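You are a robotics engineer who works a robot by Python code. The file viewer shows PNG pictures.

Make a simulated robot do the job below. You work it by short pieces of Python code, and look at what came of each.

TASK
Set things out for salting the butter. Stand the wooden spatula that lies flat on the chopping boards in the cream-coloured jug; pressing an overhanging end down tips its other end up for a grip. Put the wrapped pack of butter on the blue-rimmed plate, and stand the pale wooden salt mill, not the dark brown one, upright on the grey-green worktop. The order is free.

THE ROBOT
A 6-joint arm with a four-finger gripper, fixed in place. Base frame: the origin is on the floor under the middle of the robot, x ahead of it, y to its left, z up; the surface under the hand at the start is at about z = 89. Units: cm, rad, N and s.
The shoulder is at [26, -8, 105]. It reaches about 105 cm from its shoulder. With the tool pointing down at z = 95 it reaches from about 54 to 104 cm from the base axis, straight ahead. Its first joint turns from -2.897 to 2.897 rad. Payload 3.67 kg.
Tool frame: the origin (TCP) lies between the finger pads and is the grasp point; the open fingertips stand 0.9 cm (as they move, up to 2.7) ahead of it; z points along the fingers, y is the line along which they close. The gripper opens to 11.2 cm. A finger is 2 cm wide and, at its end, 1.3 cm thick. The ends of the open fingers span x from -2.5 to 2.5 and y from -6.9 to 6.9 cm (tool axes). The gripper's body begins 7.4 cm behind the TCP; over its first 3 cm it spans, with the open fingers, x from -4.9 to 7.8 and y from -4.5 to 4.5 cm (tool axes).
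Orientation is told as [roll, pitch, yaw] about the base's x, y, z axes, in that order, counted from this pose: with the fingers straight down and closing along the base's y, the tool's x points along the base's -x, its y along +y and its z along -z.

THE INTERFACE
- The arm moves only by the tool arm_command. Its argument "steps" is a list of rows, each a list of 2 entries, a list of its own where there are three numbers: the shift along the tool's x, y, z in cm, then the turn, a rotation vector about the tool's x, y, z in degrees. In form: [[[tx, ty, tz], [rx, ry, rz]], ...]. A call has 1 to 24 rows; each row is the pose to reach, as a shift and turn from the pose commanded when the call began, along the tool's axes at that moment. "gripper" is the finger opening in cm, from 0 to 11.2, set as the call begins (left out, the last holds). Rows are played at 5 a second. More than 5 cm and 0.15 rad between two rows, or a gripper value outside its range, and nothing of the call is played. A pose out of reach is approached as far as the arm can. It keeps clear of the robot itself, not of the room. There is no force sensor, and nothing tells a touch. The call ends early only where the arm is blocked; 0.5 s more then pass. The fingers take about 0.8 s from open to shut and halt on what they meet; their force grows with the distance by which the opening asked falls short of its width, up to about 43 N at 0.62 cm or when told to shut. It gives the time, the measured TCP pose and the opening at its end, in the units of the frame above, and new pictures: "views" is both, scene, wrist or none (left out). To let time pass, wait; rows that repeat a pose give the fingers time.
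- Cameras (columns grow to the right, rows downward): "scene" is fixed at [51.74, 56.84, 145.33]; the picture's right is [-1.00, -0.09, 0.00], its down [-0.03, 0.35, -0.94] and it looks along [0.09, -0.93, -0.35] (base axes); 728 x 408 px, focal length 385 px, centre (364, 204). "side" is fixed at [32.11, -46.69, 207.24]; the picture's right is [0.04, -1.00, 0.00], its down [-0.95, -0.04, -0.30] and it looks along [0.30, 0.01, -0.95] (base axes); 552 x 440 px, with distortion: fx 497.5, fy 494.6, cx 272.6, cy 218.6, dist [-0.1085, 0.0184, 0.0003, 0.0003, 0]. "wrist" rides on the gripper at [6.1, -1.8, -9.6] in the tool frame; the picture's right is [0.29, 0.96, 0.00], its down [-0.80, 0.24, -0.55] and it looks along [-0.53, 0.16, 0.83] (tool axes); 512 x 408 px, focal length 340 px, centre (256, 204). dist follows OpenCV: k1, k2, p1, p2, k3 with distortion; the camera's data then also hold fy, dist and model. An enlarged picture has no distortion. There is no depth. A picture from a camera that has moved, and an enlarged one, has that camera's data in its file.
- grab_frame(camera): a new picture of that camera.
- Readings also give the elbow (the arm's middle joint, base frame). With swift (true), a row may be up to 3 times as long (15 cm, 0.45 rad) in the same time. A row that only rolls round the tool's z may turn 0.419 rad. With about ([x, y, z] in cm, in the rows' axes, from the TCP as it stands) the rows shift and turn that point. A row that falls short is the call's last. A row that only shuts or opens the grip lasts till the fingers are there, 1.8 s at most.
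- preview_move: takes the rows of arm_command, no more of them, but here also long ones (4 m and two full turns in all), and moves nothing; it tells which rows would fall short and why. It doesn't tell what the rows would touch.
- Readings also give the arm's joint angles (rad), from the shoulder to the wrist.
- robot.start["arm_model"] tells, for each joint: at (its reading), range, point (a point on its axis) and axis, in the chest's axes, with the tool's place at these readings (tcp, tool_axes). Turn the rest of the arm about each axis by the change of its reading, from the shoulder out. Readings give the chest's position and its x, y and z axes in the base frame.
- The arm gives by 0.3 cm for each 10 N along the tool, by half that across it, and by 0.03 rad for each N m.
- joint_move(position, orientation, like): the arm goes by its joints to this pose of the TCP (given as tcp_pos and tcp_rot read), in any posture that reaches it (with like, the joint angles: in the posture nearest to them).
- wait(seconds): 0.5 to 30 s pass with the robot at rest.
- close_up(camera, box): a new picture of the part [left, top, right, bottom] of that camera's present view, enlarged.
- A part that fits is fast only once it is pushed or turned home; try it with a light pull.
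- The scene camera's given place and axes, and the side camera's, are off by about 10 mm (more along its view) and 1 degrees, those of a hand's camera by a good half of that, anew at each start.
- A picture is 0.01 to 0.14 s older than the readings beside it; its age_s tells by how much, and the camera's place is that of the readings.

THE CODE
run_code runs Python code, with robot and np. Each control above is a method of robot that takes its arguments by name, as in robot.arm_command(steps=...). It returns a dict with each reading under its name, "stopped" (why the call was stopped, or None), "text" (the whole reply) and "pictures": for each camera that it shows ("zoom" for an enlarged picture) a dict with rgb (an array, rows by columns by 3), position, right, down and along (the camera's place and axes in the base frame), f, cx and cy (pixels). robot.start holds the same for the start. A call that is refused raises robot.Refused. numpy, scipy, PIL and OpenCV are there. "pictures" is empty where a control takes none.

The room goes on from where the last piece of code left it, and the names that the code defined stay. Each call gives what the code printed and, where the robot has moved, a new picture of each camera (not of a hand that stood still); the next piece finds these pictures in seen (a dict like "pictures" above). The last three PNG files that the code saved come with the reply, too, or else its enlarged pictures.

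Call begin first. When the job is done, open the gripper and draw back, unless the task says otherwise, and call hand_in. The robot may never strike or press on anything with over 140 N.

Request:
begin()

```text
The code runs in /workdir/runs/start0.
clock: 0.0
tcp_pos: [69.81, -11.3, 130.85]
tcp_rot: [-0.001, 0.002, 0.001]
finger_gap: 11.2
joint angles: [-0.086, 0.049, 0.0, 1.428, 0.0, 1.665, 0.086]
elbow: [32.25, -7.62, 147.18]
chest position: [26.2, -0.04, 104.83]
chest axes: [[1.0, 0.0, -0.0014], [0.0, 1.0, 0.0004], [0.0014, -0.0004, 1.0]]
at 0 s; pictures: scene, wrist, side
```

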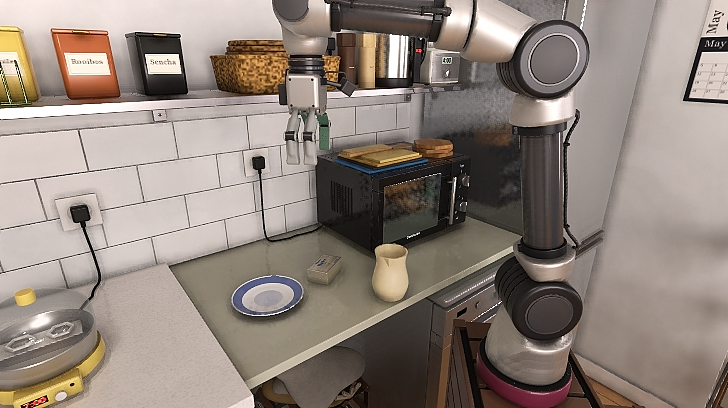

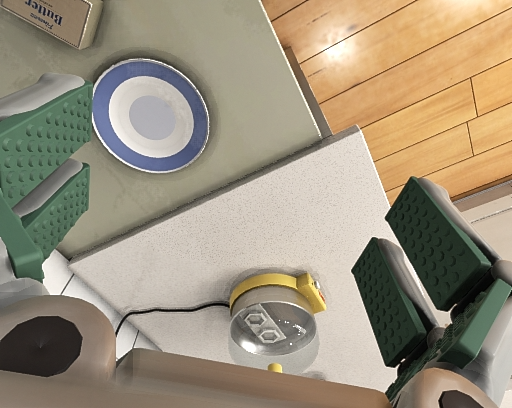

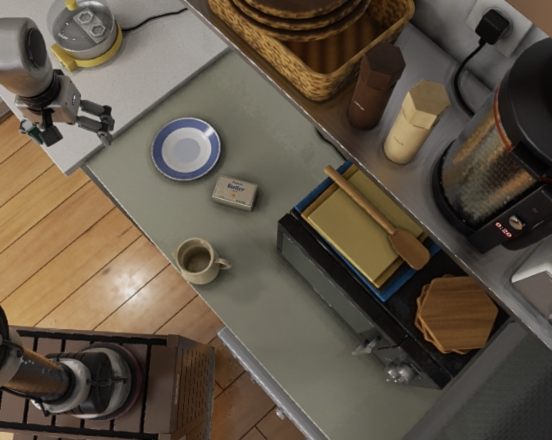

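```python
print({k:v for k,v in robot.start.items() if k not in('pictures',)})
for k,p in robot.start['pictures'].items():
    print(k,{a:b for a,b in p.items() if a!='rgb'})
r=robot.close_up(camera='side',box=[280,130,460,310])
r=robot.close_up(camera='scene',box=[320,115,480,205])
r=robot.close_up(camera='side',box=[320,20,480,180])
print(r['text'])
```

```text
{'stopped': None, 'text': 'clock: 0.0\ntcp_pos: [69.81, -11.3, 130.85]\ntcp_rot: [-0.001, 0.002, 0.001]\nfinger_gap: 11.2\njoint angles: [-0.086, 0.049, 0.0, 1.428, 0.0, 1.665, 0.086]\nelbow: [32.25, -7.62, 147.18]\nchest position: [26.2, -0.04, 104.83]\nchest axes: [[1.0, 0.0, -0.0014], [0.0, 1.0, 0.0004], [0.0014, -0.0004, 1.0]]', 'clock': 0.0, 'tcp_pos': [69.81, -11.3, 130.85], 'tcp_rot': [-0.001, 0.002, 0.001], 'finger_gap': 11.2, 'joint angles': [-0.086, 0.049, 0.0, 1.428, 0.0, 1.665, 0.086], 'elbow': [32.25, -7.62, 147.18], 'chest position': [26.2, -0.04, 104.83], 'chest axes': [[1.0, 0.0, -0.0014], [0.0, 1.0, 0.0004], [0.0014, -0.0004, 1.0]], 'arm_model': {'at': [-0.08552, 0.04852, 0.0, 1.4275, 0.0, 1.66504, 0.0857], 'range': [[-2.86234, 2.86234], [-1.46608, 2.05949], [0.0, 0.0], [0.03491, 2.56563], [-2.86234, 2.86234], [-2.00713, 2.00713], [-3.00197, 3.00197]], 'point': [[-0.13, -7.96, -14.88], [-0.15, -7.96, 0.12], [0.45, -7.9, 12.82], [5.82, -7.42, 42.28], [17.37, -6.43, 47.42], [43.32, -11.13, 49.88], [43.33, -11.13, 42.88]], 'axis': [[0.0014, -0.0004, -1.0], [-0.0854, 0.9963, -0.0005], [0.0, 0.0, 0.0], [-0.0854, 0.9963, -0.0005], [0.9917, 0.0851, 0.096], [-0.0854, 0.9963, -0.0006], [0.0019, -0.0004, -1.0]], 'slides': [False, False, False, False, False, False, False], 'tcp': [43.36, -11.14, 26.23], 'tool_axes': [[-1.0, 0.0001, -0.0019], [0.0001, 1.0, -0.0004], [0.0019, -0.0004, -1.0]]}}
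scene {'position': array([ 51.74,  56.84, 145.33]), 'right': array([-0.9955, -0.0945,  0.    ]), 'down': array([-0.0332,  0.35  , -0.9362]), 'along': array([ 0.0884, -0.932 , -0.3515]), 'f': 384.9, 'cx': 364.0, 'cy': 204.0, 'age_s': 0.036}
wrist {'position': array([ 63.77, -13.1 , 140.59]), 'right': array([-2.871e-01,  9.579e-01,  5.000e-04]), 'down': array([0.7986, 0.239 , 0.5524]), 'along': array([ 0.529 ,  0.159 , -0.8336]), 'f': 339.8, 'cx': 256.0, 'cy': 204.0, 'age_s': 0.047}
side {'position': array([ 32.11, -46.69, 207.24]), 'right': array([ 0.0406, -0.9992,  0.    ]), 'down': array([-0.9532, -0.0387, -0.2999]), 'along': array([ 0.2996,  0.0122, -0.954 ]), 'f': 497.5, 'cx': 272.6, 'cy': 218.6, 'fy': 494.6, 'dist': array([-0.1085,  0.0184,  0.0003,  0.0003,  0.    ]), 'model': 'radial', 'age_s': 0.037}
2.63 times; it has an f, cx and cy of its own
at 0 s; pictures: 002_zoom.png, 003_zoom.png, 004_zoom.png
```

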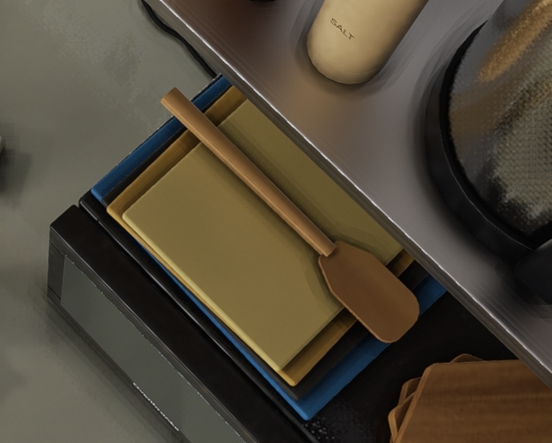

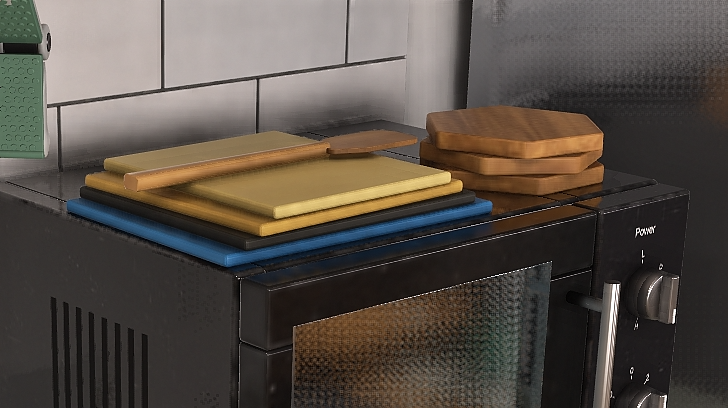

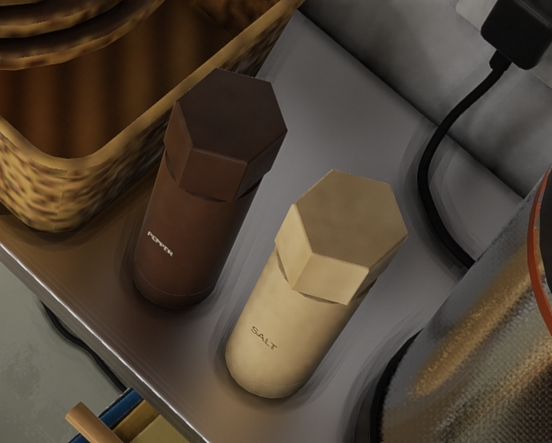

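```python
import cv2, numpy as np
from PIL import Image
from scipy.spatial.transform import Rotation as Rot
np.set_printoptions(precision=2,suppress=True)
def ray(c,u,v):
    if 'dist' in c and c.get('dist') is not None:
        K=np.array([[c['f'],0,c['cx']],[0,c.get('fy',c['f']),c['cy']],[0,0,1]])
        x,y=cv2.undistortPoints(np.array([[[u,v]]],float),K,np.array(c['dist'],float))[0,0]
    else:
        x=(u-c['cx'])/c['f']; y=(v-c['cy'])/c.get('fy',c['f'])
    d=np.array(c['along'])+x*np.array(c['right'])+y*np.array(c['down'])
    return np.array(c['position'],float),d/np.linalg.norm(d)
def onz(c,u,v,z):
    o,d=ray(c,u,v); return o+d*(z-o[2])/d[2]
def tri(*obs):
    A=np.zeros((3,3));b=np.zeros(3);rs=[]
    for c,u,v in obs:
        o,d=ray(c,u,v);M=np.eye(3)-np.outer(d,d);A+=M;b+=M@o;rs.append((o,M))
    p=np.linalg.solve(A,b)
    return p,np.array([np.linalg.norm(M@(p-o)) for o,M in rs])
def proj(c,p):
    q=np.array(p,float)-np.array(c['position']);x=q@np.array(c['right']);y=q@np.array(c['down']);z=q@np.array(c['along'])
    x/=z;y/=z
    if 'dist' in c and c.get('dist') is not None:
        k1,k2,p1,p2,k3=c['dist'];r2=x*x+y*y;f=1+k1*r2+k2*r2*r2+k3*r2**3
        x,y=x*f+2*p1*x*y+p2*(r2+2*x*x),y*f+p1*(r2+2*y*y)+2*p2*x*y
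    return np.array([c['cx']+c['f']*x,c['cy']+c.get('fy',c['f'])*y])
def zoom(cam,box):
    return robot.close_up(camera=cam,box=box)['pictures']['zoom']
S0=robot.start['pictures']
z1=zoom('scene',[220,225,420,337])
z2=zoom('side',[135,105,275,290])
z3=zoom('scene',[300,10,460,100])
for z in (z1,z2,z3): print({a:b for a,b in z.items() if a!='rgb'}, z['rgb'].shape)
```

```text
{'position': array([ 51.74,  56.84, 145.33]), 'right': array([-1.  , -0.09,  0.  ]), 'down': array([-0.03,  0.35, -0.94]), 'along': array([ 0.09, -0.93, -0.35]), 'f': 1400.9, 'cx': 524.2, 'cy': -76.3, 'age_s': 0.036} (408, 728, 3)
{'position': array([ 32.11, -46.69, 207.24]), 'right': array([ 0.04, -1.  ,  0.  ]), 'down': array([-0.95, -0.04, -0.3 ]), 'along': array([ 0.3 ,  0.01, -0.95]), 'f': 1168.4, 'cx': 437.1, 'cy': 272.2, 'age_s': 0.037} (443, 552, 3)
{'position': array([ 51.74,  56.84, 145.33]), 'right': array([-1.  , -0.09,  0.  ]), 'down': array([-0.03,  0.35, -0.94]), 'along': array([ 0.09, -0.93, -0.35]), 'f': 1744.7, 'cx': 291.5, 'cy': 879.5, 'age_s': 0.036} (408, 728, 3)
at 0 s; pictures: 005_zoom.png, 006_zoom.png, 007_zoom.png
```

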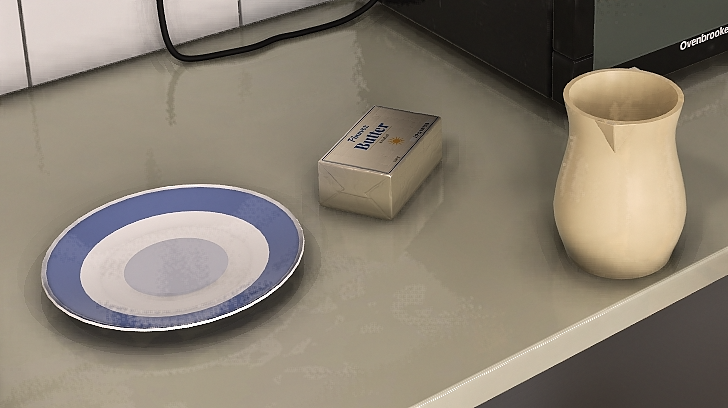

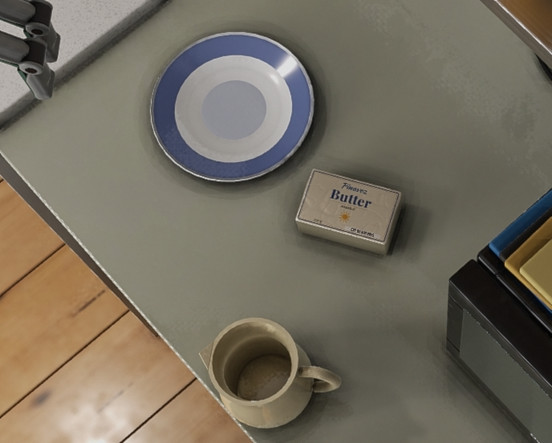

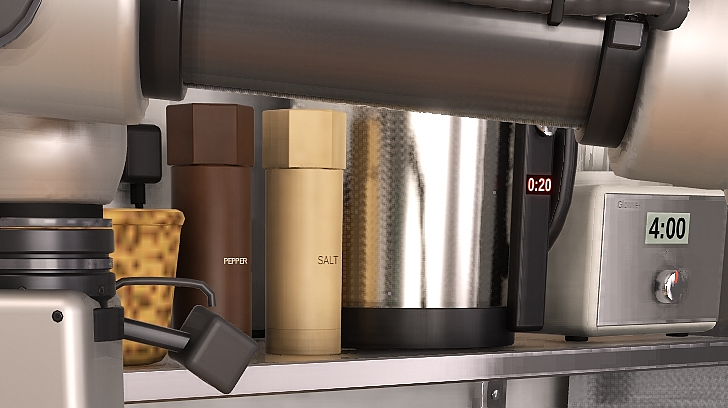

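```python
for a,b in [((319,161),(312,168)),((376,106),(402,192)),((441,117),(386,244)),((391,175),(295,219))]:
    print('butter',tri((z1,*a),(z2,*b)))
print('plate',tri((z1,176,266),(z2,234,109)))
print('jug top',tri((z1,624,96),(z2,252,361)))
print('spout',tri((z1,606,123),(z2,200,354)))
print('butter bottom',tri((z1,391,220),(z2,297,231)))
z4=zoom('side',[280,130,460,310]);z5=zoom('scene',[320,115,480,205]);z6=zoom('side',[320,20,480,180])
print('handle end',tri((z5,130,178),(z4,168,95)))
print('neck',tri((z5,329,146),(z4,327,250)))
print('blade end',tri((z5,413,138),(z4,407,332)))
print('top board',tri((z5,275,208),(z4,122,213)),tri((z5,450,172),(z4,282,370)))
print('blue',tri((z5,226,255),(z4,91,191)),tri((z5,491,200),(z4,305,419)))
print('salt top',tri((z3,305,110),(z6,351,215)))
print('pepper top',tri((z3,210,104),(z6,229,111)))
print('salt label',tri((z3,329,260),(z6,263,338)))
print('pepper label',tri((z3,235,261),(z6,160,244)))
```

```text
butter (array([ 76.93, -31.75,  93.36]), array([1.74, 1.74]))
butter (array([ 74.65, -41.24,  93.03]), array([1.84, 1.84]))
butter (array([ 69.06, -39.83,  92.97]), array([1.68, 1.68]))
butter (array([ 71.28, -30.34,  93.27]), array([1.7, 1.7]))
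plate (array([ 84.87, -22.38,  90.15]), array([1.71, 1.71]))
jug top (array([ 54.5 , -28.43, 101.29]), array([1.52, 1.52]))
spout (array([ 55.21, -23.66, 101.68]), array([1.19, 1.19]))
butter bottom (array([ 71.31, -30.11,  89.6 ]), array([1.64, 1.64]))
handle end (array([ 68.61, -55.5 , 119.37]), array([1.64, 1.64]))
neck (array([ 56.11, -67.61, 119.11]), array([1.93, 1.93]))
blade end (array([ 50.06, -73.51, 118.51]), array([1.99, 1.99]))
top board (array([ 58.92, -52.02, 118.34]), array([1.71, 1.71])) (array([ 47.28, -64.2 , 117.96]), array([1.6, 1.6]))
blue (array([ 61.69, -49.68, 115.77]), array([1.53, 1.53])) (array([ 44.12, -66.37, 115.43]), array([1.54, 1.54]))
salt top (array([ 64.02, -65.  , 153.15]), array([1.84, 1.84]))
pepper top (array([ 69.34, -59.52, 153.31]), array([1.82, 1.82]))
salt label (array([ 62.27, -63.04, 143.95]), array([1.79, 1.79]))
pepper label (array([ 67.66, -57.72, 144.05]), array([1.74, 1.74]))
at 0 s; pictures: 008_zoom.png, 009_zoom.png, 010_zoom.png
```

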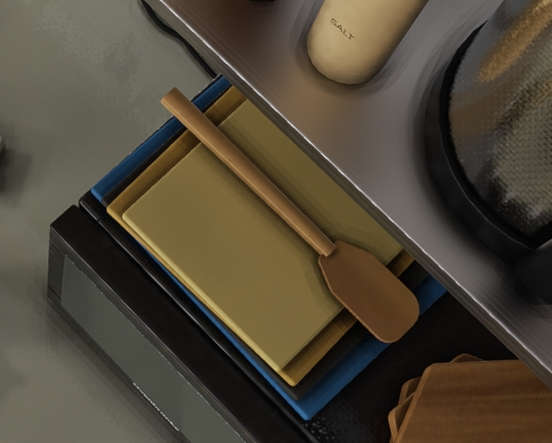

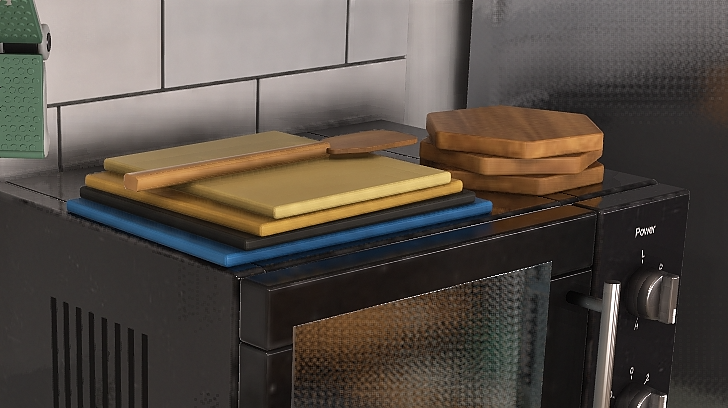

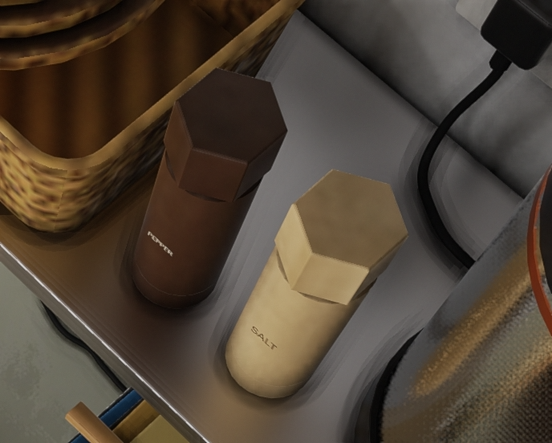

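```python
R0=np.diag([-1.,1,-1])
def rpy2R(r): return Rot.from_euler('xyz',r).as_matrix()@R0
def R2rpy(R): return Rot.from_matrix(R@R0.T).as_euler('xyz')
def Rz(deg): return Rot.from_euler('z',deg,degrees=True).as_matrix()
def Rax(ax,deg):
    ax=np.array(ax,float); return Rot.from_rotvec(ax/np.linalg.norm(ax)*np.radians(deg)).as_matrix()
st={'p':np.array(robot.start['tcp_pos']),'R':rpy2R(robot.start['tcp_rot']),'last':robot.start}
def meas(r=None):
    r=r or st['last']; return np.array(r['tcp_pos']),rpy2R(r['tcp_rot'])
def rows_for(poses,p0=None,Rr=None):
    p0=st['p'] if p0 is None else p0; Rr=st['R'] if Rr is None else Rr
    return [[(Rr.T@(p-p0)).tolist(),np.degrees(Rot.from_matrix(Rr.T@R).as_rotvec()).tolist()] for p,R in poses]
def interp(p0,Ra,p1,Rb,step=3.0,astep=0.1,ease=True):
    rv=Rot.from_matrix(Ra.T@Rb).as_rotvec()
    L=max(np.linalg.norm(p1-p0)/step,np.linalg.norm(rv)/astep)
    n=max(1,int(np.ceil(L*(1.4 if ease else 1))))
    out=[]
    for i in range(1,n+1):
        s=i/n
        if ease: s=0.3*s+0.7*(3*s*s-2*s**3)
        out.append((p0+(p1-p0)*s,Ra@Rot.from_rotvec(rv*s).as_matrix()))
    return out
def show(r):
    print('t',r['clock'],'tcp',r['tcp_pos'],'rot',r['tcp_rot'],'gap',r['finger_gap'],'q',r['joint angles'],'elbow',r['elbow'],'stopped',r['stopped'])
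def play(poses,grip=None,views=None,quiet=False):
    r=None
    for i in range(0,len(poses),24):
        ch=poses[i:i+24]
        kw={}
        if grip is not None and i==0: kw['gripper']=grip
        if views and i+24>=len(poses): kw['views']=views
        r=robot.arm_command(steps=rows_for(ch),**kw)
        st['last']=r
        pm,Rm=meas(r)
        if r['stopped'] or np.linalg.norm(pm-ch[-1][0])>1.5:
            st['p'],st['R']=pm,Rm
            print('STOP/short',r['text']); raise RuntimeError('stopped')
        st['p'],st['R']=ch[-1]
    if not quiet: show(r)
    return r
def goto(p=None,R=None,step=3.0,astep=0.1,grip=None,views=None,quiet=False):
    p=st['p'] if p is None else np.array(p,float); R=st['R'] if R is None else R
    return play(interp(st['p'],st['R'],p,R,step,astep),grip,views,quiet)
def grip(g,n=6):
    return play([(st['p'],st['R'])]*n,grip=g)
def prev(poses):
    r=robot.preview_move(steps=rows_for([(np.array(p,float),R) for p,R in poses])); print(r['text']); return r
def grab(cam):
    r=robot.grab_frame(camera=cam); return r['pictures'][cam]
views=[]
def snap(name):
    c=grab('wrist'); p,R=meas(); c['tp']=p;c['tR']=R; c['name']=name; views.append(c); return c
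def wzoom(box):
    c=zoom('wrist',box); p,R=meas(); c['tp']=p;c['tR']=R; return c
prev([((62,-24,116),Rz(-60)@R0)])
goto((62,-24,116),Rz(-60)@R0)
w1=snap('w1')
print({a:b for a,b in w1.items() if a!='rgb'})
```

```text
every row is in reach
t 3.5 tcp [61.85, -23.92, 116.01] rot [0.002, 0.003, -1.042] gap 11.2 q [0.243, -0.059, 0.0, 1.944, 0.003, 1.257, 0.799] elbow [27.49, -8.35, 147.49] stopped None
{'position': array([ 57.23, -19.66, 125.66]), 'right': array([0.68, 0.73, 0.  ]), 'down': array([ 0.61, -0.57,  0.55]), 'along': array([ 0.41, -0.37, -0.83]), 'f': 339.8, 'cx': 256.0, 'cy': 204.0, 'age_s': 0.03, 'tp': array([ 61.85, -23.92, 116.01]), 'tR': array([[-0.5 ,  0.86,  0.  ],
       [ 0.86,  0.5 ,  0.  ],
       [ 0.  ,  0.  , -1.  ]]), 'name': 'w1'}
at 4 s; pictures: scene, wrist, side
```

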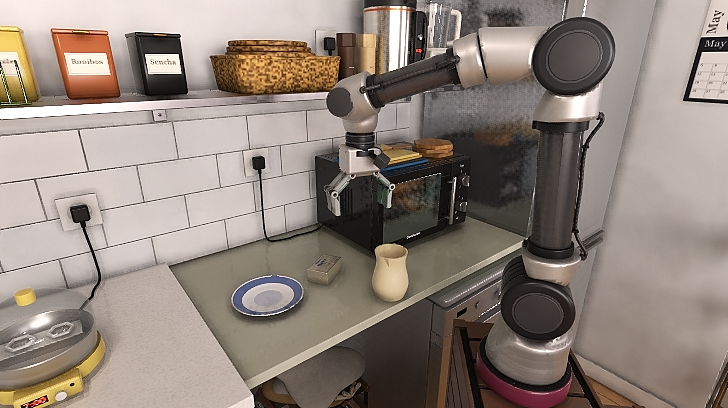

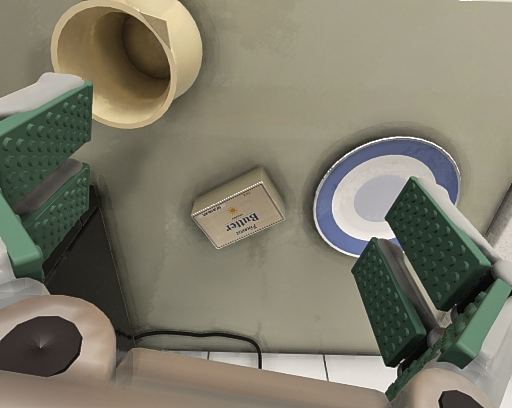

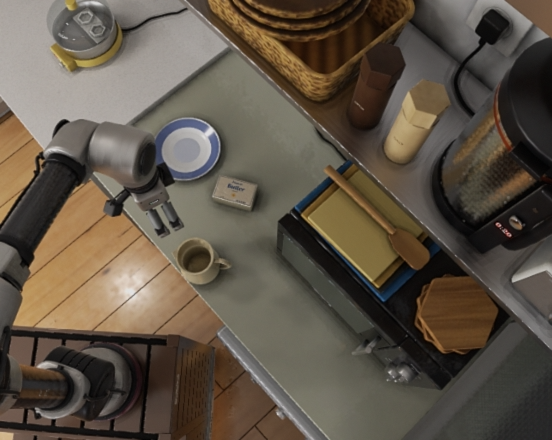

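```python
def zoom_at(P,half=60):
    c=snap('v'); u,v=proj(c,P)
    u=float(np.clip(u,half*1.255,512-half*1.255)); v=float(np.clip(v,half,408-half))
    z=wzoom([int(u-half*1.255),int(v-half),int(u+half*1.255),int(v+half)]); return c,z
B=np.array([73.5,-36,93.])
cal=[]
cal.append(zoom_at(B,50))
goto((73,-24,110),Rz(-105)@R0); cal.append(zoom_at(B,60))
goto((64,-33,112),Rz(-25)@R0); cal.append(zoom_at(B,60))
def save(name,imgs,cols=2):
    ims=[i['rgb'] if isinstance(i,dict) else i for i in imgs]
    h=max(i.shape[0] for i in ims);w=max(i.shape[1] for i in ims)
    rows=(len(ims)+cols-1)//cols
    out=np.zeros((h*rows,w*cols,3),np.uint8)
    for k,i in enumerate(ims): out[(k//cols)*h:(k//cols)*h+i.shape[0],(k%cols)*w:(k%cols)*w+i.shape[1]]=i
    Image.fromarray(out).save(name)
for i,(c,z) in enumerate(cal): save(f'cal{i}.png',[z,c])
```

```text
t 7.0 tcp [72.85, -23.81, 110.07] rot [-0.001, -0.003, -1.832] gap 11.2 q [0.185, 0.211, 0.0, 1.78, -0.002, 1.148, 1.646] elbow [38.74, -10.51, 145.48] stopped None
t 11.4 tcp [63.69, -32.96, 112.16] rot [0.005, -0.002, -0.438] gap 11.2 q [0.433, 0.099, 0.0, 1.868, 0.005, 1.171, 0.003] elbow [33.3, -11.05, 146.56] stopped None
at 11 s; pictures: scene, wrist, side, cal0.png, cal1.png, cal2.png
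```

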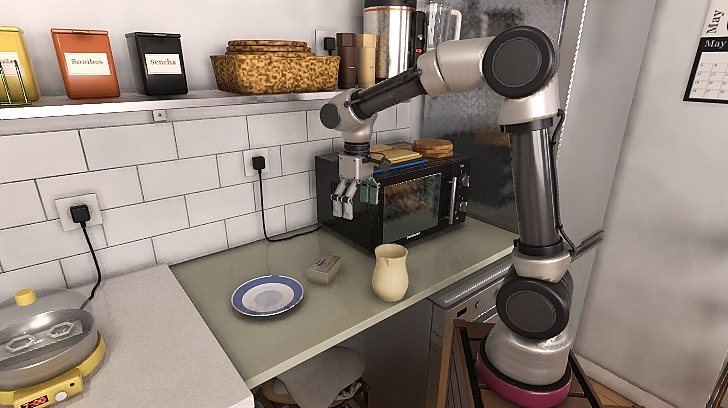

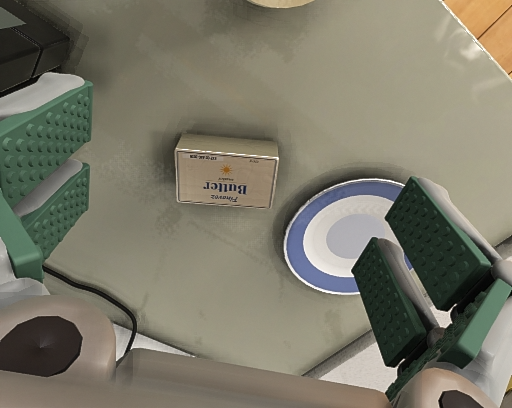

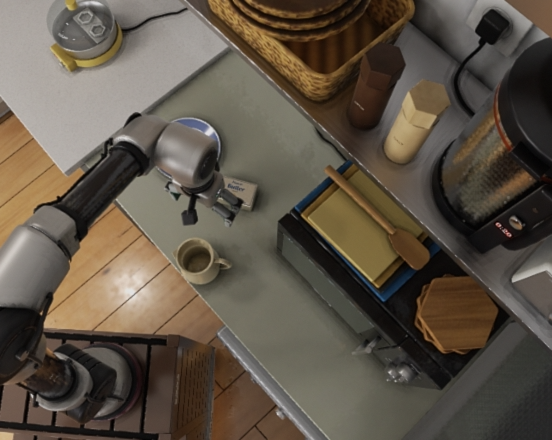

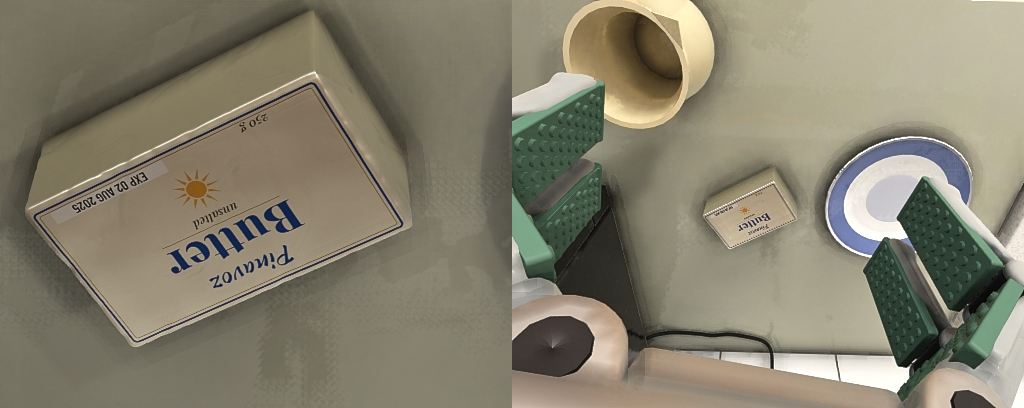

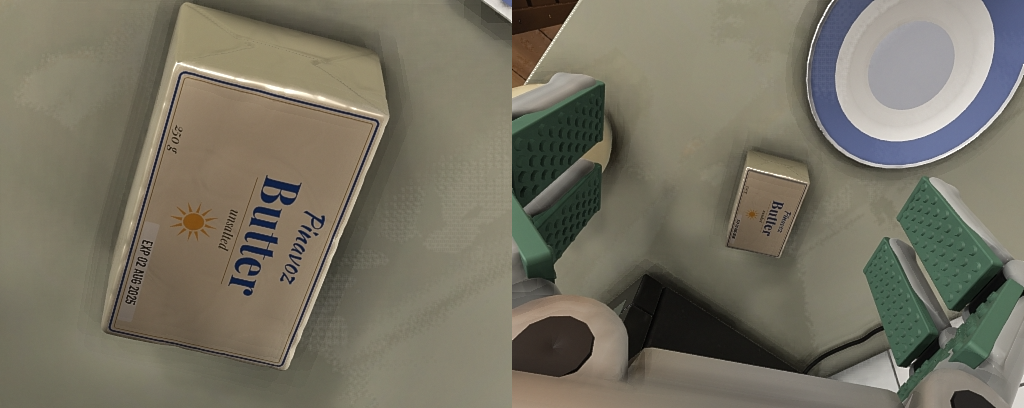

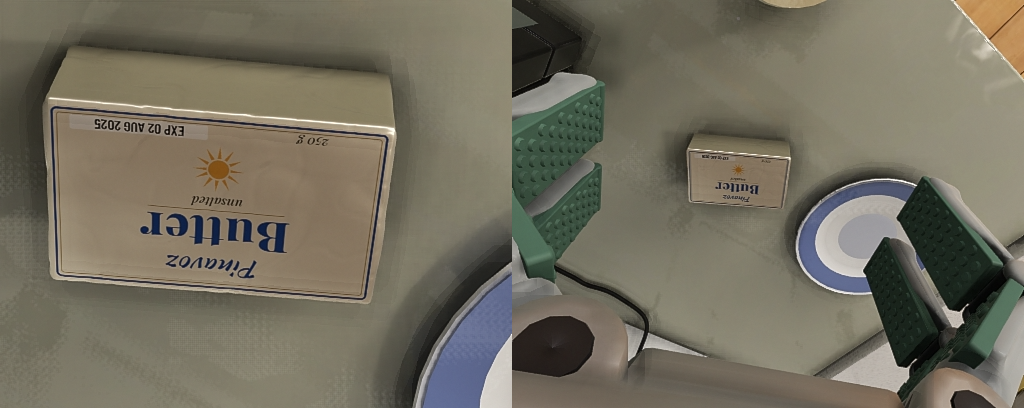

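```python
# tilted views
goto((66,-27,104),Rz(-60)@Rax([0,1,0],-20)@R0); cal.append(zoom_at(B,80))
goto((78,-27,105),Rz(-130)@Rax([0,1,0],10)@R0); cal.append(zoom_at(B,75))
for c,z in cal:
    print(c['tR'].T@(c['position']-c['tp']), c['tR'].T@c['along'], c['tR'].T@c['right'])
sift=cv2.SIFT_create(contrastThreshold=0.02)
def match(a,b):
    ka,da=sift.detectAndCompute(cv2.cvtColor(a['rgb'],cv2.COLOR_RGB2GRAY),None)
    kb,db=sift.detectAndCompute(cv2.cvtColor(b['rgb'],cv2.COLOR_RGB2GRAY),None)
    ms=[m for m,n in cv2.BFMatcher().knnMatch(da,db,k=2) if m.distance<0.8*n.distance]
    pa=np.float32([ka[m.queryIdx].pt for m in ms]);pb=np.float32([kb[m.trainIdx].pt for m in ms])
    H,inl=cv2.findHomography(pa,pb,cv2.RANSAC,2.0); return H,int(inl.sum())
ref=cal[2][1]
refpts=np.float32([[53,108],[387,136],[366,300],[56,274],[216,169]])
obs=[]
for c,z in cal:
    H,n=match(ref,z) if z is not ref else (np.eye(3),0)
    pts=cv2.perspectiveTransform(refpts[None],H)[0]+0.5; print(n,pts.ravel()); obs.append(pts)
for k in range(5): print(tri(*[(z,*o[k]) for (c,z),o in zip(cal,obs)]))
save('cal0.png',[cal[3][1],cal[4][1]])
```

```text
t 13.9 tcp [65.73, -26.86, 104.26] rot [0.0, -0.342, -1.051] gap 11.2 q [0.155, 0.021, 0.0, 2.306, -0.454, 0.644, 1.236] elbow [30.78, -8.89, 147.34] stopped None
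t 18.0 tcp [77.78, -26.85, 105.27] rot [0.001, 0.175, -2.27] gap 11.2 q [0.295, 0.354, 0.0, 1.686, 0.185, 1.037, 1.887] elbow [43.59, -13.7, 143.77] stopped None
[ 6.04 -1.82 -9.64] [-0.53  0.16  0.83] [0.29 0.96 0.  ]
[ 5.95 -1.84 -9.66] [-0.53  0.16  0.83] [ 0.29  0.96 -0.  ]
[ 6.04 -1.77 -9.63] [-0.53  0.16  0.83] [0.29 0.96 0.  ]
[ 5.99 -1.67 -9.54] [-0.53  0.16  0.83] [ 0.29  0.96 -0.  ]
[ 6.14 -1.73 -9.67] [-0.53  0.16  0.83] [0.28 0.96 0.  ]
88 [ 35.59 216.53 313.23  81.74 406.61 225.27 134.49 343.01 194.51 190.2 ]
43 [110.87 328.42 181.07  73.63 381.46 119.84 281.26 368.35 192.56 223.91]
0 [ 53.5 108.5 387.5 136.5 366.5 300.5  56.5 274.5 216.5 169.5]
20 [ 73.3  205.21 310.79 117.17 395.65 231.31 162.1  294.79 205.15 194.52]
38 [193.06 361.12 117.07 108.09 317.89  69.6  362.41 334.21 207.61 238.3 ]
(array([ 69.37, -40.62,  93.24]), array([0.21, 0.17, 0.33, 0.18, 0.35]))
(array([ 71.45, -31.8 ,  93.35]), array([0.14, 0.13, 0.35, 0.07, 0.44]))
(array([ 76.82, -33.06,  93.26]), array([0.16, 0.17, 0.31, 0.07, 0.4 ]))
(array([ 74.55, -42.03,  93.24]), array([0.18, 0.12, 0.28, 0.08, 0.38]))
(array([ 71.79, -36.65,  93.28]), array([0.17, 0.15, 0.32, 0.07, 0.37]))
at 18 s; pictures: scene, wrist, side, cal0.png
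```

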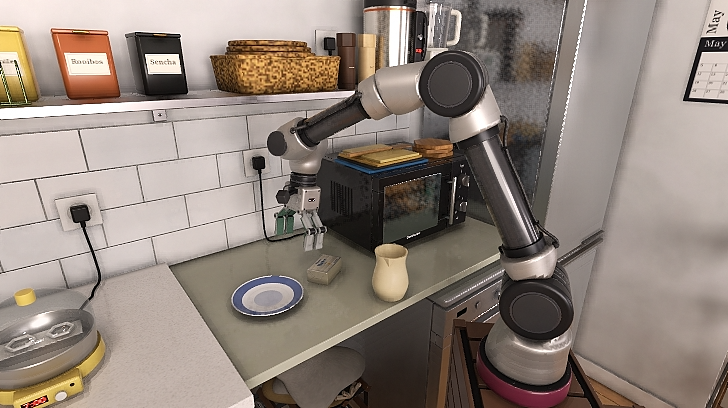

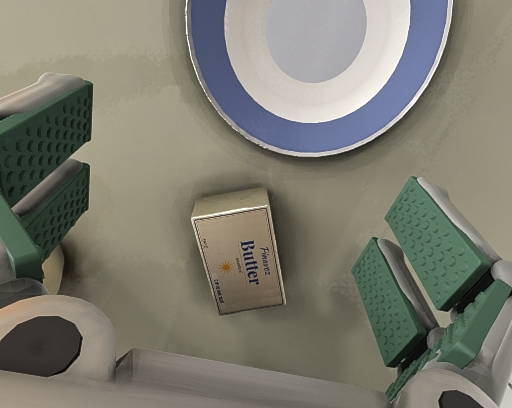

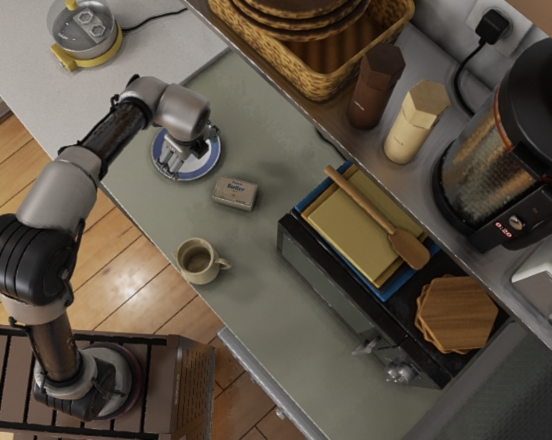

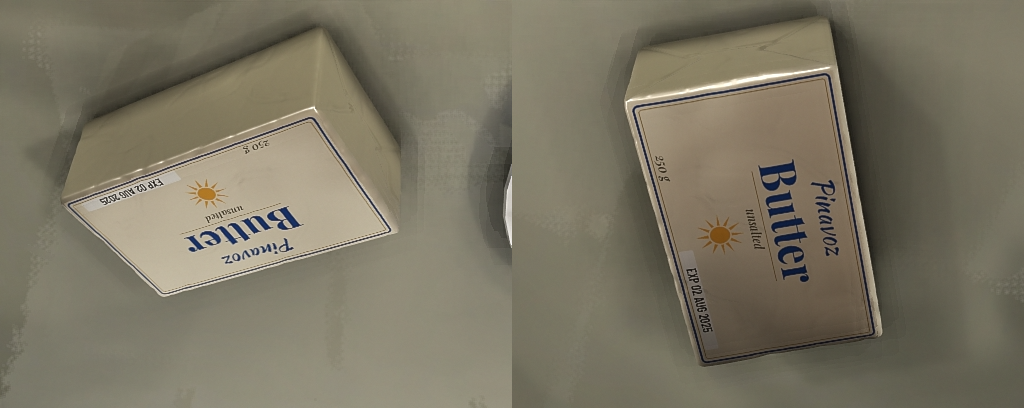

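```python
from scipy.optimize import least_squares
def corr(c,x):
    M=np.array([c['right'],c['down'],c['along']]).T
    M2=M@Rot.from_rotvec(x[3:6]).as_matrix()
    d=dict(c); d['position']=np.array(c['position'])+M@x[:3]; d['right'],d['down'],d['along']=M2.T; return d
def res(x):
    P=x[6:].reshape(-1,3); r=[]
    for (c,z),o in zip(cal,obs):
        zc=corr(z,x[:6])
        for k in range(5):
            dist=np.linalg.norm(P[k]-zc['position'])
            r+=list((proj(zc,P[k])-o[k])/z['f']*dist/0.06)
    r+=list(x[:3]/0.4)+list(x[3:6]/0.008)
    return np.array(r)
P0=np.array([tri(*[(z,*o[k]) for (c,z),o in zip(cal,obs)])[0] for k in range(5)])
s=least_squares(res,np.r_[np.zeros(6),P0.ravel()])
WX=s.x[:6]; print(WX[:3],np.degrees(WX[3:]),np.sqrt(np.mean(s.fun[:-6]**2))*0.06); BP=s.x[6:].reshape(-1,3);print(BP)
cov=np.linalg.inv(s.jac.T@s.jac); print(np.sqrt(np.diag(cov))[:9])
def W(c): return corr(c,WX)
# butter bottom corner, plate
print(tri((W(cal[0][1]),312,11),(W(cal[1][1]),186,3),(W(cal[2][1]),389,73),(W(cal[3][1]),322,29),(W(cal[4][1]),638-512,49)))
print('plate centre',tri((W(cal[1][0]),911-512,67),(W(cal[0][0]),901-512,200)))
```

```text
[ 0.17  0.03 -0.3 ] [ 0.23  0.45 -0.89] 0.041735625883057854
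[[ 69.74 -40.64  93.02]
 [ 71.67 -31.65  93.14]
 [ 77.15 -32.82  93.05]
 [ 75.01 -41.95  93.03]
 [ 72.11 -36.55  93.07]]
[0.09 0.14 0.19 0.   0.   0.01 0.06 0.08 0.15]
(array([ 71.56, -31.45,  89.28]), array([0.01, 0.06, 0.12, 0.09, 0.06]))
plate centre (array([ 84.05, -22.41,  91.98]), array([0.19, 0.19]))
at 18 s; pictures: none, as the robot has not moved
```

```python
def fitcircle(data,x0):
    def f(x):
        r=[]
        for c,pts in data:
            for u,v in pts:
                p=onz(c,u,v,x[2]); r.append(np.hypot(p[0]-x[0],p[1]-x[1])-x[3])
        return r
    s=least_squares(f,x0); return s.x,np.std(s.fun)
def blue_outer(c,seed):
    im=c['rgb'].astype(int); m=((im[...,2]-im[...,0])>25)&((im[...,2]-im[...,1])>18)
    m=cv2.morphologyEx(m.astype(np.uint8),cv2.MORPH_OPEN,np.ones((2,2),np.uint8))
    n,lab,stt,cen=cv2.connectedComponentsWithStats(m); k=1+np.argmax(stt[1:,4])
    cs,_=cv2.findContours((lab==k).astype(np.uint8),cv2.RETR_EXTERNAL,cv2.CHAIN_APPROX_NONE)
    h=cv2.convexHull(cs[0])[:,0]
    return [p+0.5 for p in h if 3<p[0]<im.shape[1]-4 and 3<p[1]<im.shape[0]-4]
data=[(W(S0['wrist']),blue_outer(S0['wrist'],0)),(W(cal[1][0]),blue_outer(cal[1][0],0)),(W(cal[4][0]),blue_outer(cal[4][0],0))]
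print('plate',fitcircle(data,[85,-22,91,8]))
# jug rim from first view
c=W(cal[0][0])
jp=[(52,50),(60,25),(80,7),(105,3),(130,8),(155,22),(170,45),(177,75),(172,100),(160,118),(135,128),(110,124)]
for z in (100,101,102):
    P=np.array([onz(c,u,v,z) for u,v in jp]); s=least_squares(lambda x:np.hypot(P[:,0]-x[0],P[:,1]-x[1])-x[2],[55,-28,4]); print(z,s.x,np.std(s.fun))
print(proj(z1,[85,-22,90]))
```

```text
plate (array([ 85.07, -22.83,  91.69,   8.36]), np.float64(0.1847529800419849))
100 [ 54.54 -30.55   4.35] 0.08328194201977086
101 [ 54.65 -30.12   4.18] 0.08007010273724588
102 [ 54.75 -29.7    4.01] 0.07685826345471797
[149.23 261.28]
at 18 s; pictures: none, as the robot has not moved
```

```python
Rb=Rz(-103)@R0
goto((73.4,-36.8,100),Rb)
fg={}
for g in (0.0,3.0,6.0,8.5):
    grip(g,6); fg[g]=(snap('f'),zoom('scene',[270,200,370,290]),st['last']['finger_gap'])
save('a.png',[fg[g][0] for g in fg]); save('b.png',[fg[g][1] for g in fg])
```

```text
t 20.2 tcp [73.24, -36.61, 100.06] rot [0.003, 0.004, -1.799] gap 11.2 q [0.421, 0.426, 0.0, 1.744, 0.005, 0.969, 1.375] elbow [45.4, -16.66, 141.98] stopped None
t 22.6 tcp [73.24, -36.63, 100.06] rot [-0.002, 0.005, -1.8] gap 0.0 q [0.422, 0.429, 0.0, 1.74, 0.007, 0.976, 1.374] elbow [45.56, -16.69, 141.97] stopped None
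t 24.6 tcp [73.23, -36.64, 100.08] rot [-0.001, -0.004, -1.8] gap 2.98 q [0.419, 0.426, 0.0, 1.744, -0.002, 0.97, 1.381] elbow [45.31, -16.17, 142.2] stopped None
t 26.6 tcp [73.13, -36.47, 99.97] rot [-0.002, -0.002, -1.8] gap 6.01 q [0.419, 0.426, 0.0, 1.745, -0.002, 0.969, 1.382] elbow [45.59, -16.43, 141.79] stopped None
t 28.6 tcp [73.16, -36.49, 100.0] rot [-0.004, 0.001, -1.799] gap 8.49 q [0.419, 0.428, 0.0, 1.744, -0.002, 0.972, 1.381] elbow [45.59, -16.43, 141.79] stopped None
at 29 s; pictures: scene, wrist, side, a.png, b.png
```

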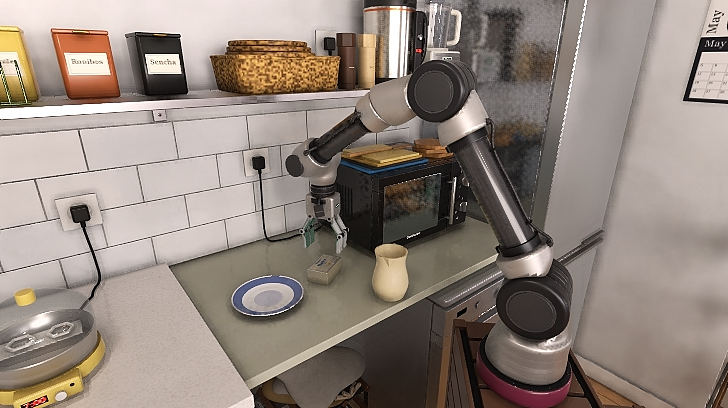

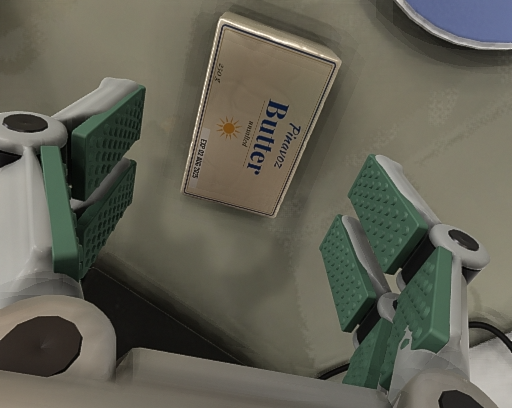

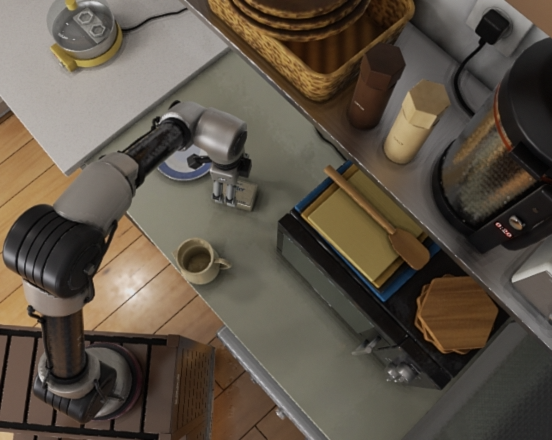

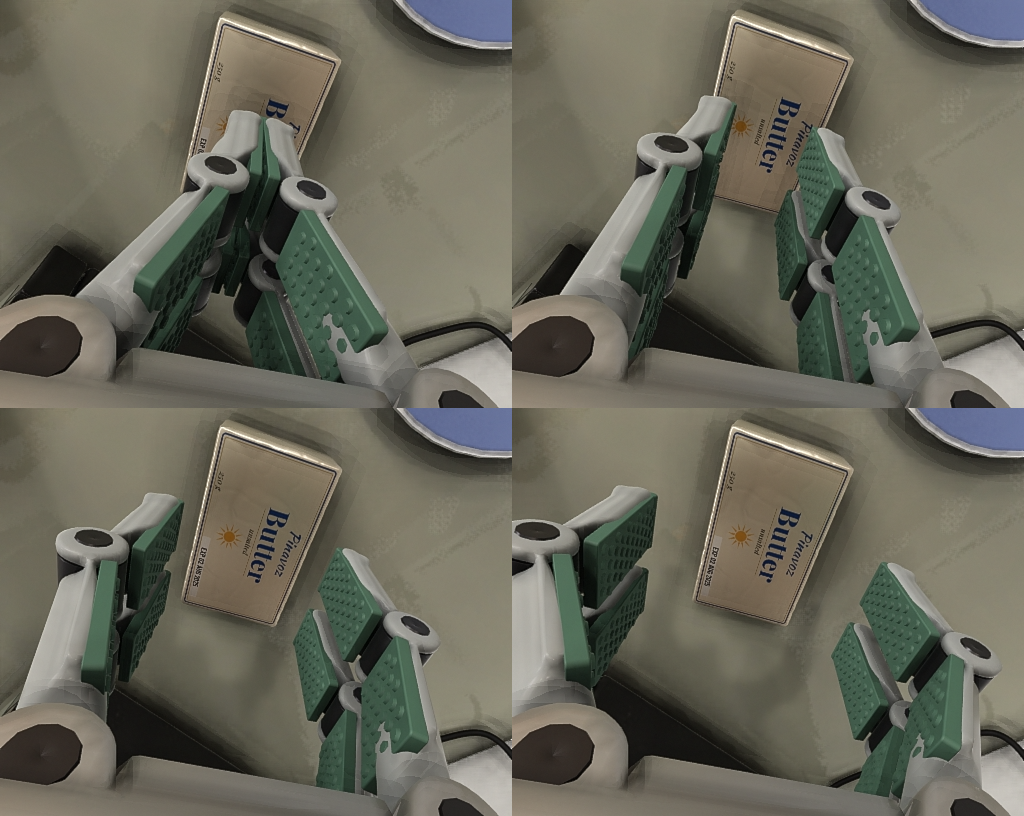

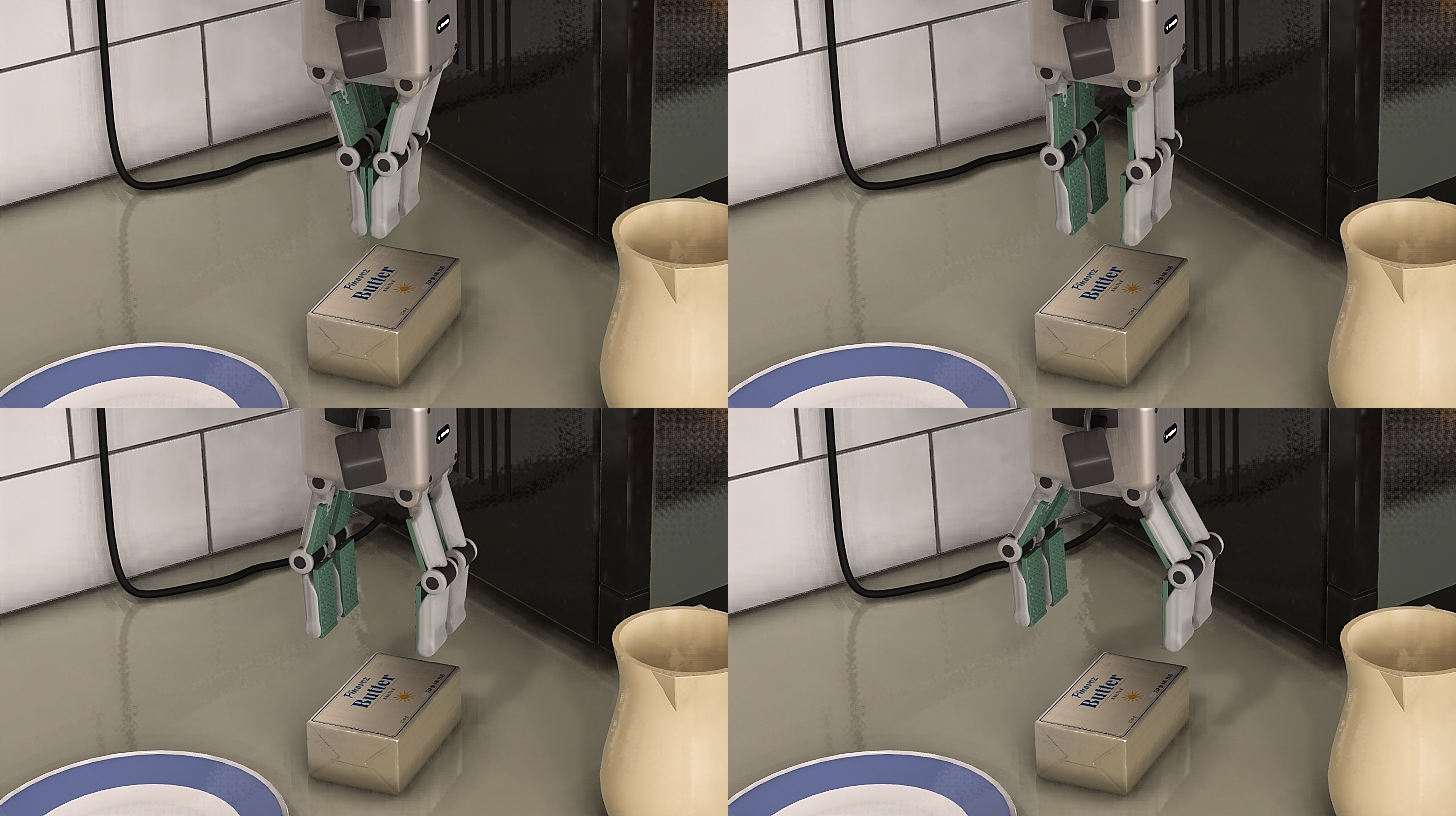

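```python
def blue_inner(c):
    im=c['rgb'].astype(int); m=((im[...,2]-im[...,0])>25)&((im[...,2]-im[...,1])>18)
    m=cv2.morphologyEx(m.astype(np.uint8),cv2.MORPH_OPEN,np.ones((2,2),np.uint8))
    n,lab,stt,cen=cv2.connectedComponentsWithStats(m); k=1+np.argmax(stt[1:,4])
    cs,_=cv2.findContours((lab==k).astype(np.uint8),cv2.RETR_LIST,cv2.CHAIN_APPROX_NONE)
    pts=np.vstack([q[:,0] for q in cs])+0.5
    out=[]
    for p in pts[::4]:
        P=onz(c,p[0],p[1],90.5); rr=np.hypot(P[0]-85.07,P[1]+22.83)
        if 5<rr<6.8 and 3<p[0]<im.shape[1]-4 and 3<p[1]<im.shape[0]-4: out.append(p)
    return out
cs_=[W(S0['wrist']),W(cal[1][0]),W(cal[4][0])]
print(fitcircle([(c,blue_inner(c)) for c in cs_],[85,-22,91,6]))
print(tri((W(S0['wrist']),152,117),(W(cal[1][0]),910-512,68),(W(cal[4][0]),317,27)))
c=W(fg[8.5][0])
print([onz(c,u,v,93.05) for u,v in [(734-512,12),(853-512,58),(786-512,218),(693-512,190)]])
goto((73.5,-36.9,92.4),Rb,step=1.5)
snap('x')
```

```text
(array([ 85.17, -23.06,  90.22,   6.51]), np.float64(0.15427198123478453))
(array([ 85.18, -23.05,  89.58]), array([0.08, 0.17, 0.09]))
[array([ 71.44, -31.41,  93.05]), array([ 77.03, -32.83,  93.05]), array([ 74.92, -42.25,  93.05]), array([ 69.28, -40.71,  93.05])]
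t 30.7 tcp [73.17, -36.79, 92.51] rot [-0.004, 0.001, -1.799] gap 8.49 q [0.421, 0.529, 0.0, 1.808, -0.002, 0.806, 1.379] elbow [48.58, -18.19, 139.6] stopped None
at 31 s; pictures: scene, wrist, side
```

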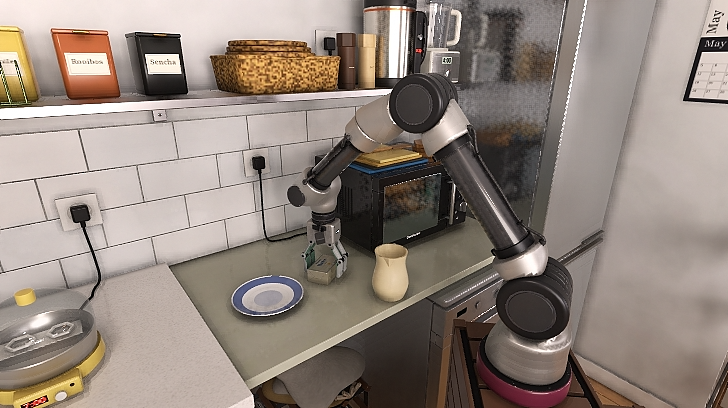

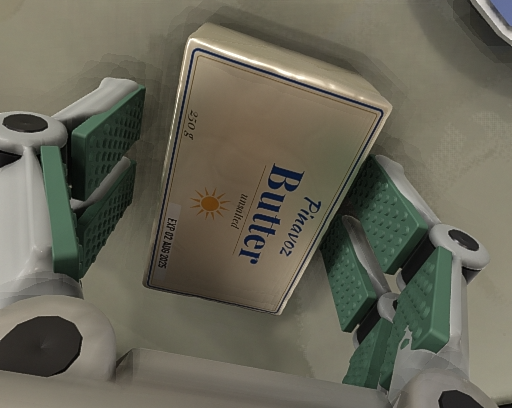

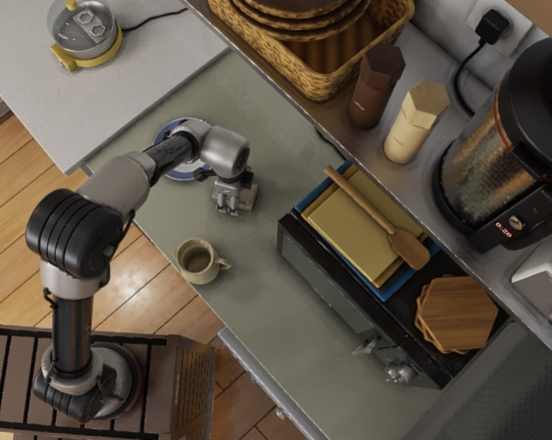

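```python
grip(6.4,4); grip(5.5,6)
pg,_=meas()
goto((73.5,-36.9,95),Rb,step=1.0)
z=zoom('scene',[280,215,380,300])
```

```text
t 32.0 tcp [73.37, -36.76, 92.48] rot [0.004, 0.004, -1.802] gap 6.38 q [0.422, 0.527, 0.0, 1.81, 0.005, 0.801, 1.372] elbow [48.29, -18.11, 139.57] stopped None
t 33.8 tcp [73.36, -36.76, 92.51] rot [0.004, 0.005, -1.802] gap 6.2 q [0.422, 0.527, 0.0, 1.808, 0.007, 0.801, 1.372] elbow [48.29, -18.11, 139.57] stopped None
t 35.0 tcp [73.29, -36.73, 95.25] rot [0.003, 0.005, -1.802] gap 6.2 q [0.424, 0.492, 0.0, 1.787, 0.007, 0.86, 1.37] elbow [47.67, -17.94, 140.75] stopped None
at 35 s; pictures: scene, wrist, side, 051_zoom.png
```

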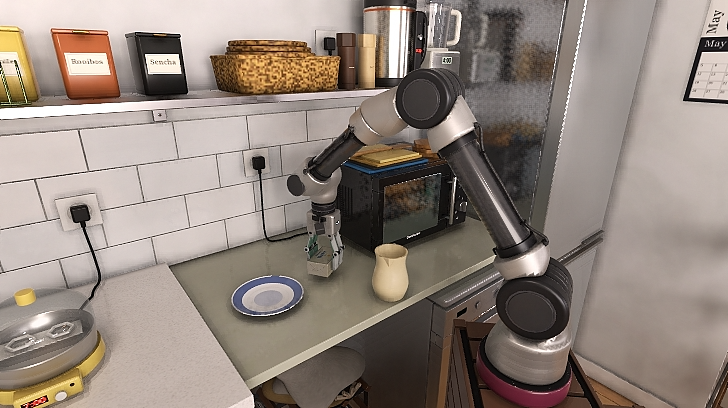

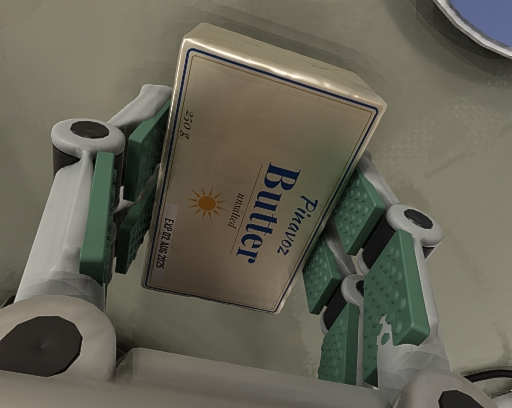

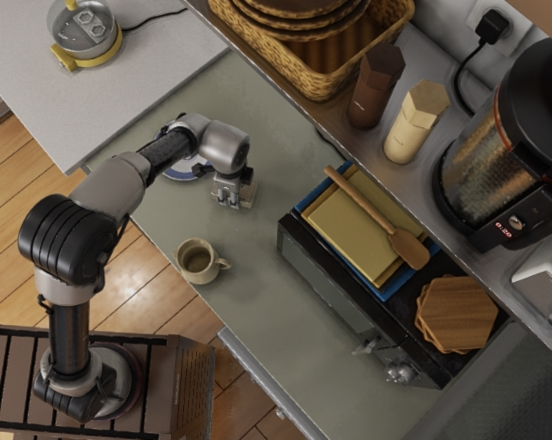

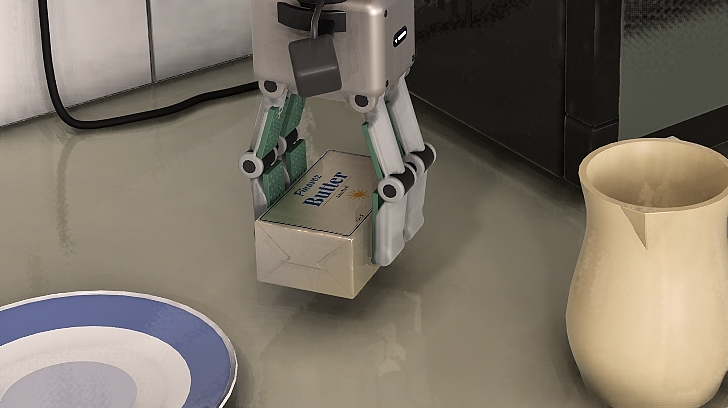

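```python
goto((73.5,-36.9,98),Rb,step=1.5)
goto((85.3,-23.1,98),Rb,step=2.5)
goto((85.3,-23.1,93.7),Rb,step=1.0)
za=zoom('scene',[220,250,320,325]); ca=snap('x')
goto((85.3,-23.1,93.1),Rb,step=0.3)
zb=zoom('scene',[220,250,320,325]); cb=snap('x')
save('a.png',[za,zb,ca,cb])
```

```text
t 35.9 tcp [73.44, -36.78, 98.14] rot [0.003, 0.005, -1.802] gap 6.2 q [0.422, 0.456, 0.0, 1.756, 0.007, 0.927, 1.372] elbow [46.22, -17.01, 141.11] stopped None
t 38.5 tcp [85.24, -23.12, 98.24] rot [0.003, 0.005, -1.802] gap 6.2 q [0.136, 0.574, 0.0, 1.548, 0.005, 1.014, 1.66] elbow [52.15, -11.39, 138.52] stopped None
t 40.2 tcp [85.22, -23.01, 93.92] rot [0.003, 0.005, -1.802] gap 6.2 q [0.134, 0.62, 0.0, 1.593, 0.005, 0.923, 1.66] elbow [53.59, -11.83, 136.67] stopped None
t 41.3 tcp [85.16, -22.96, 93.56] rot [-0.003, 0.011, -1.799] gap 6.2 q [0.138, 0.628, 0.0, 1.588, 0.012, 0.927, 1.653] elbow [54.04, -11.9, 136.95] stopped None
at 41 s; pictures: scene, wrist, side, a.png
```

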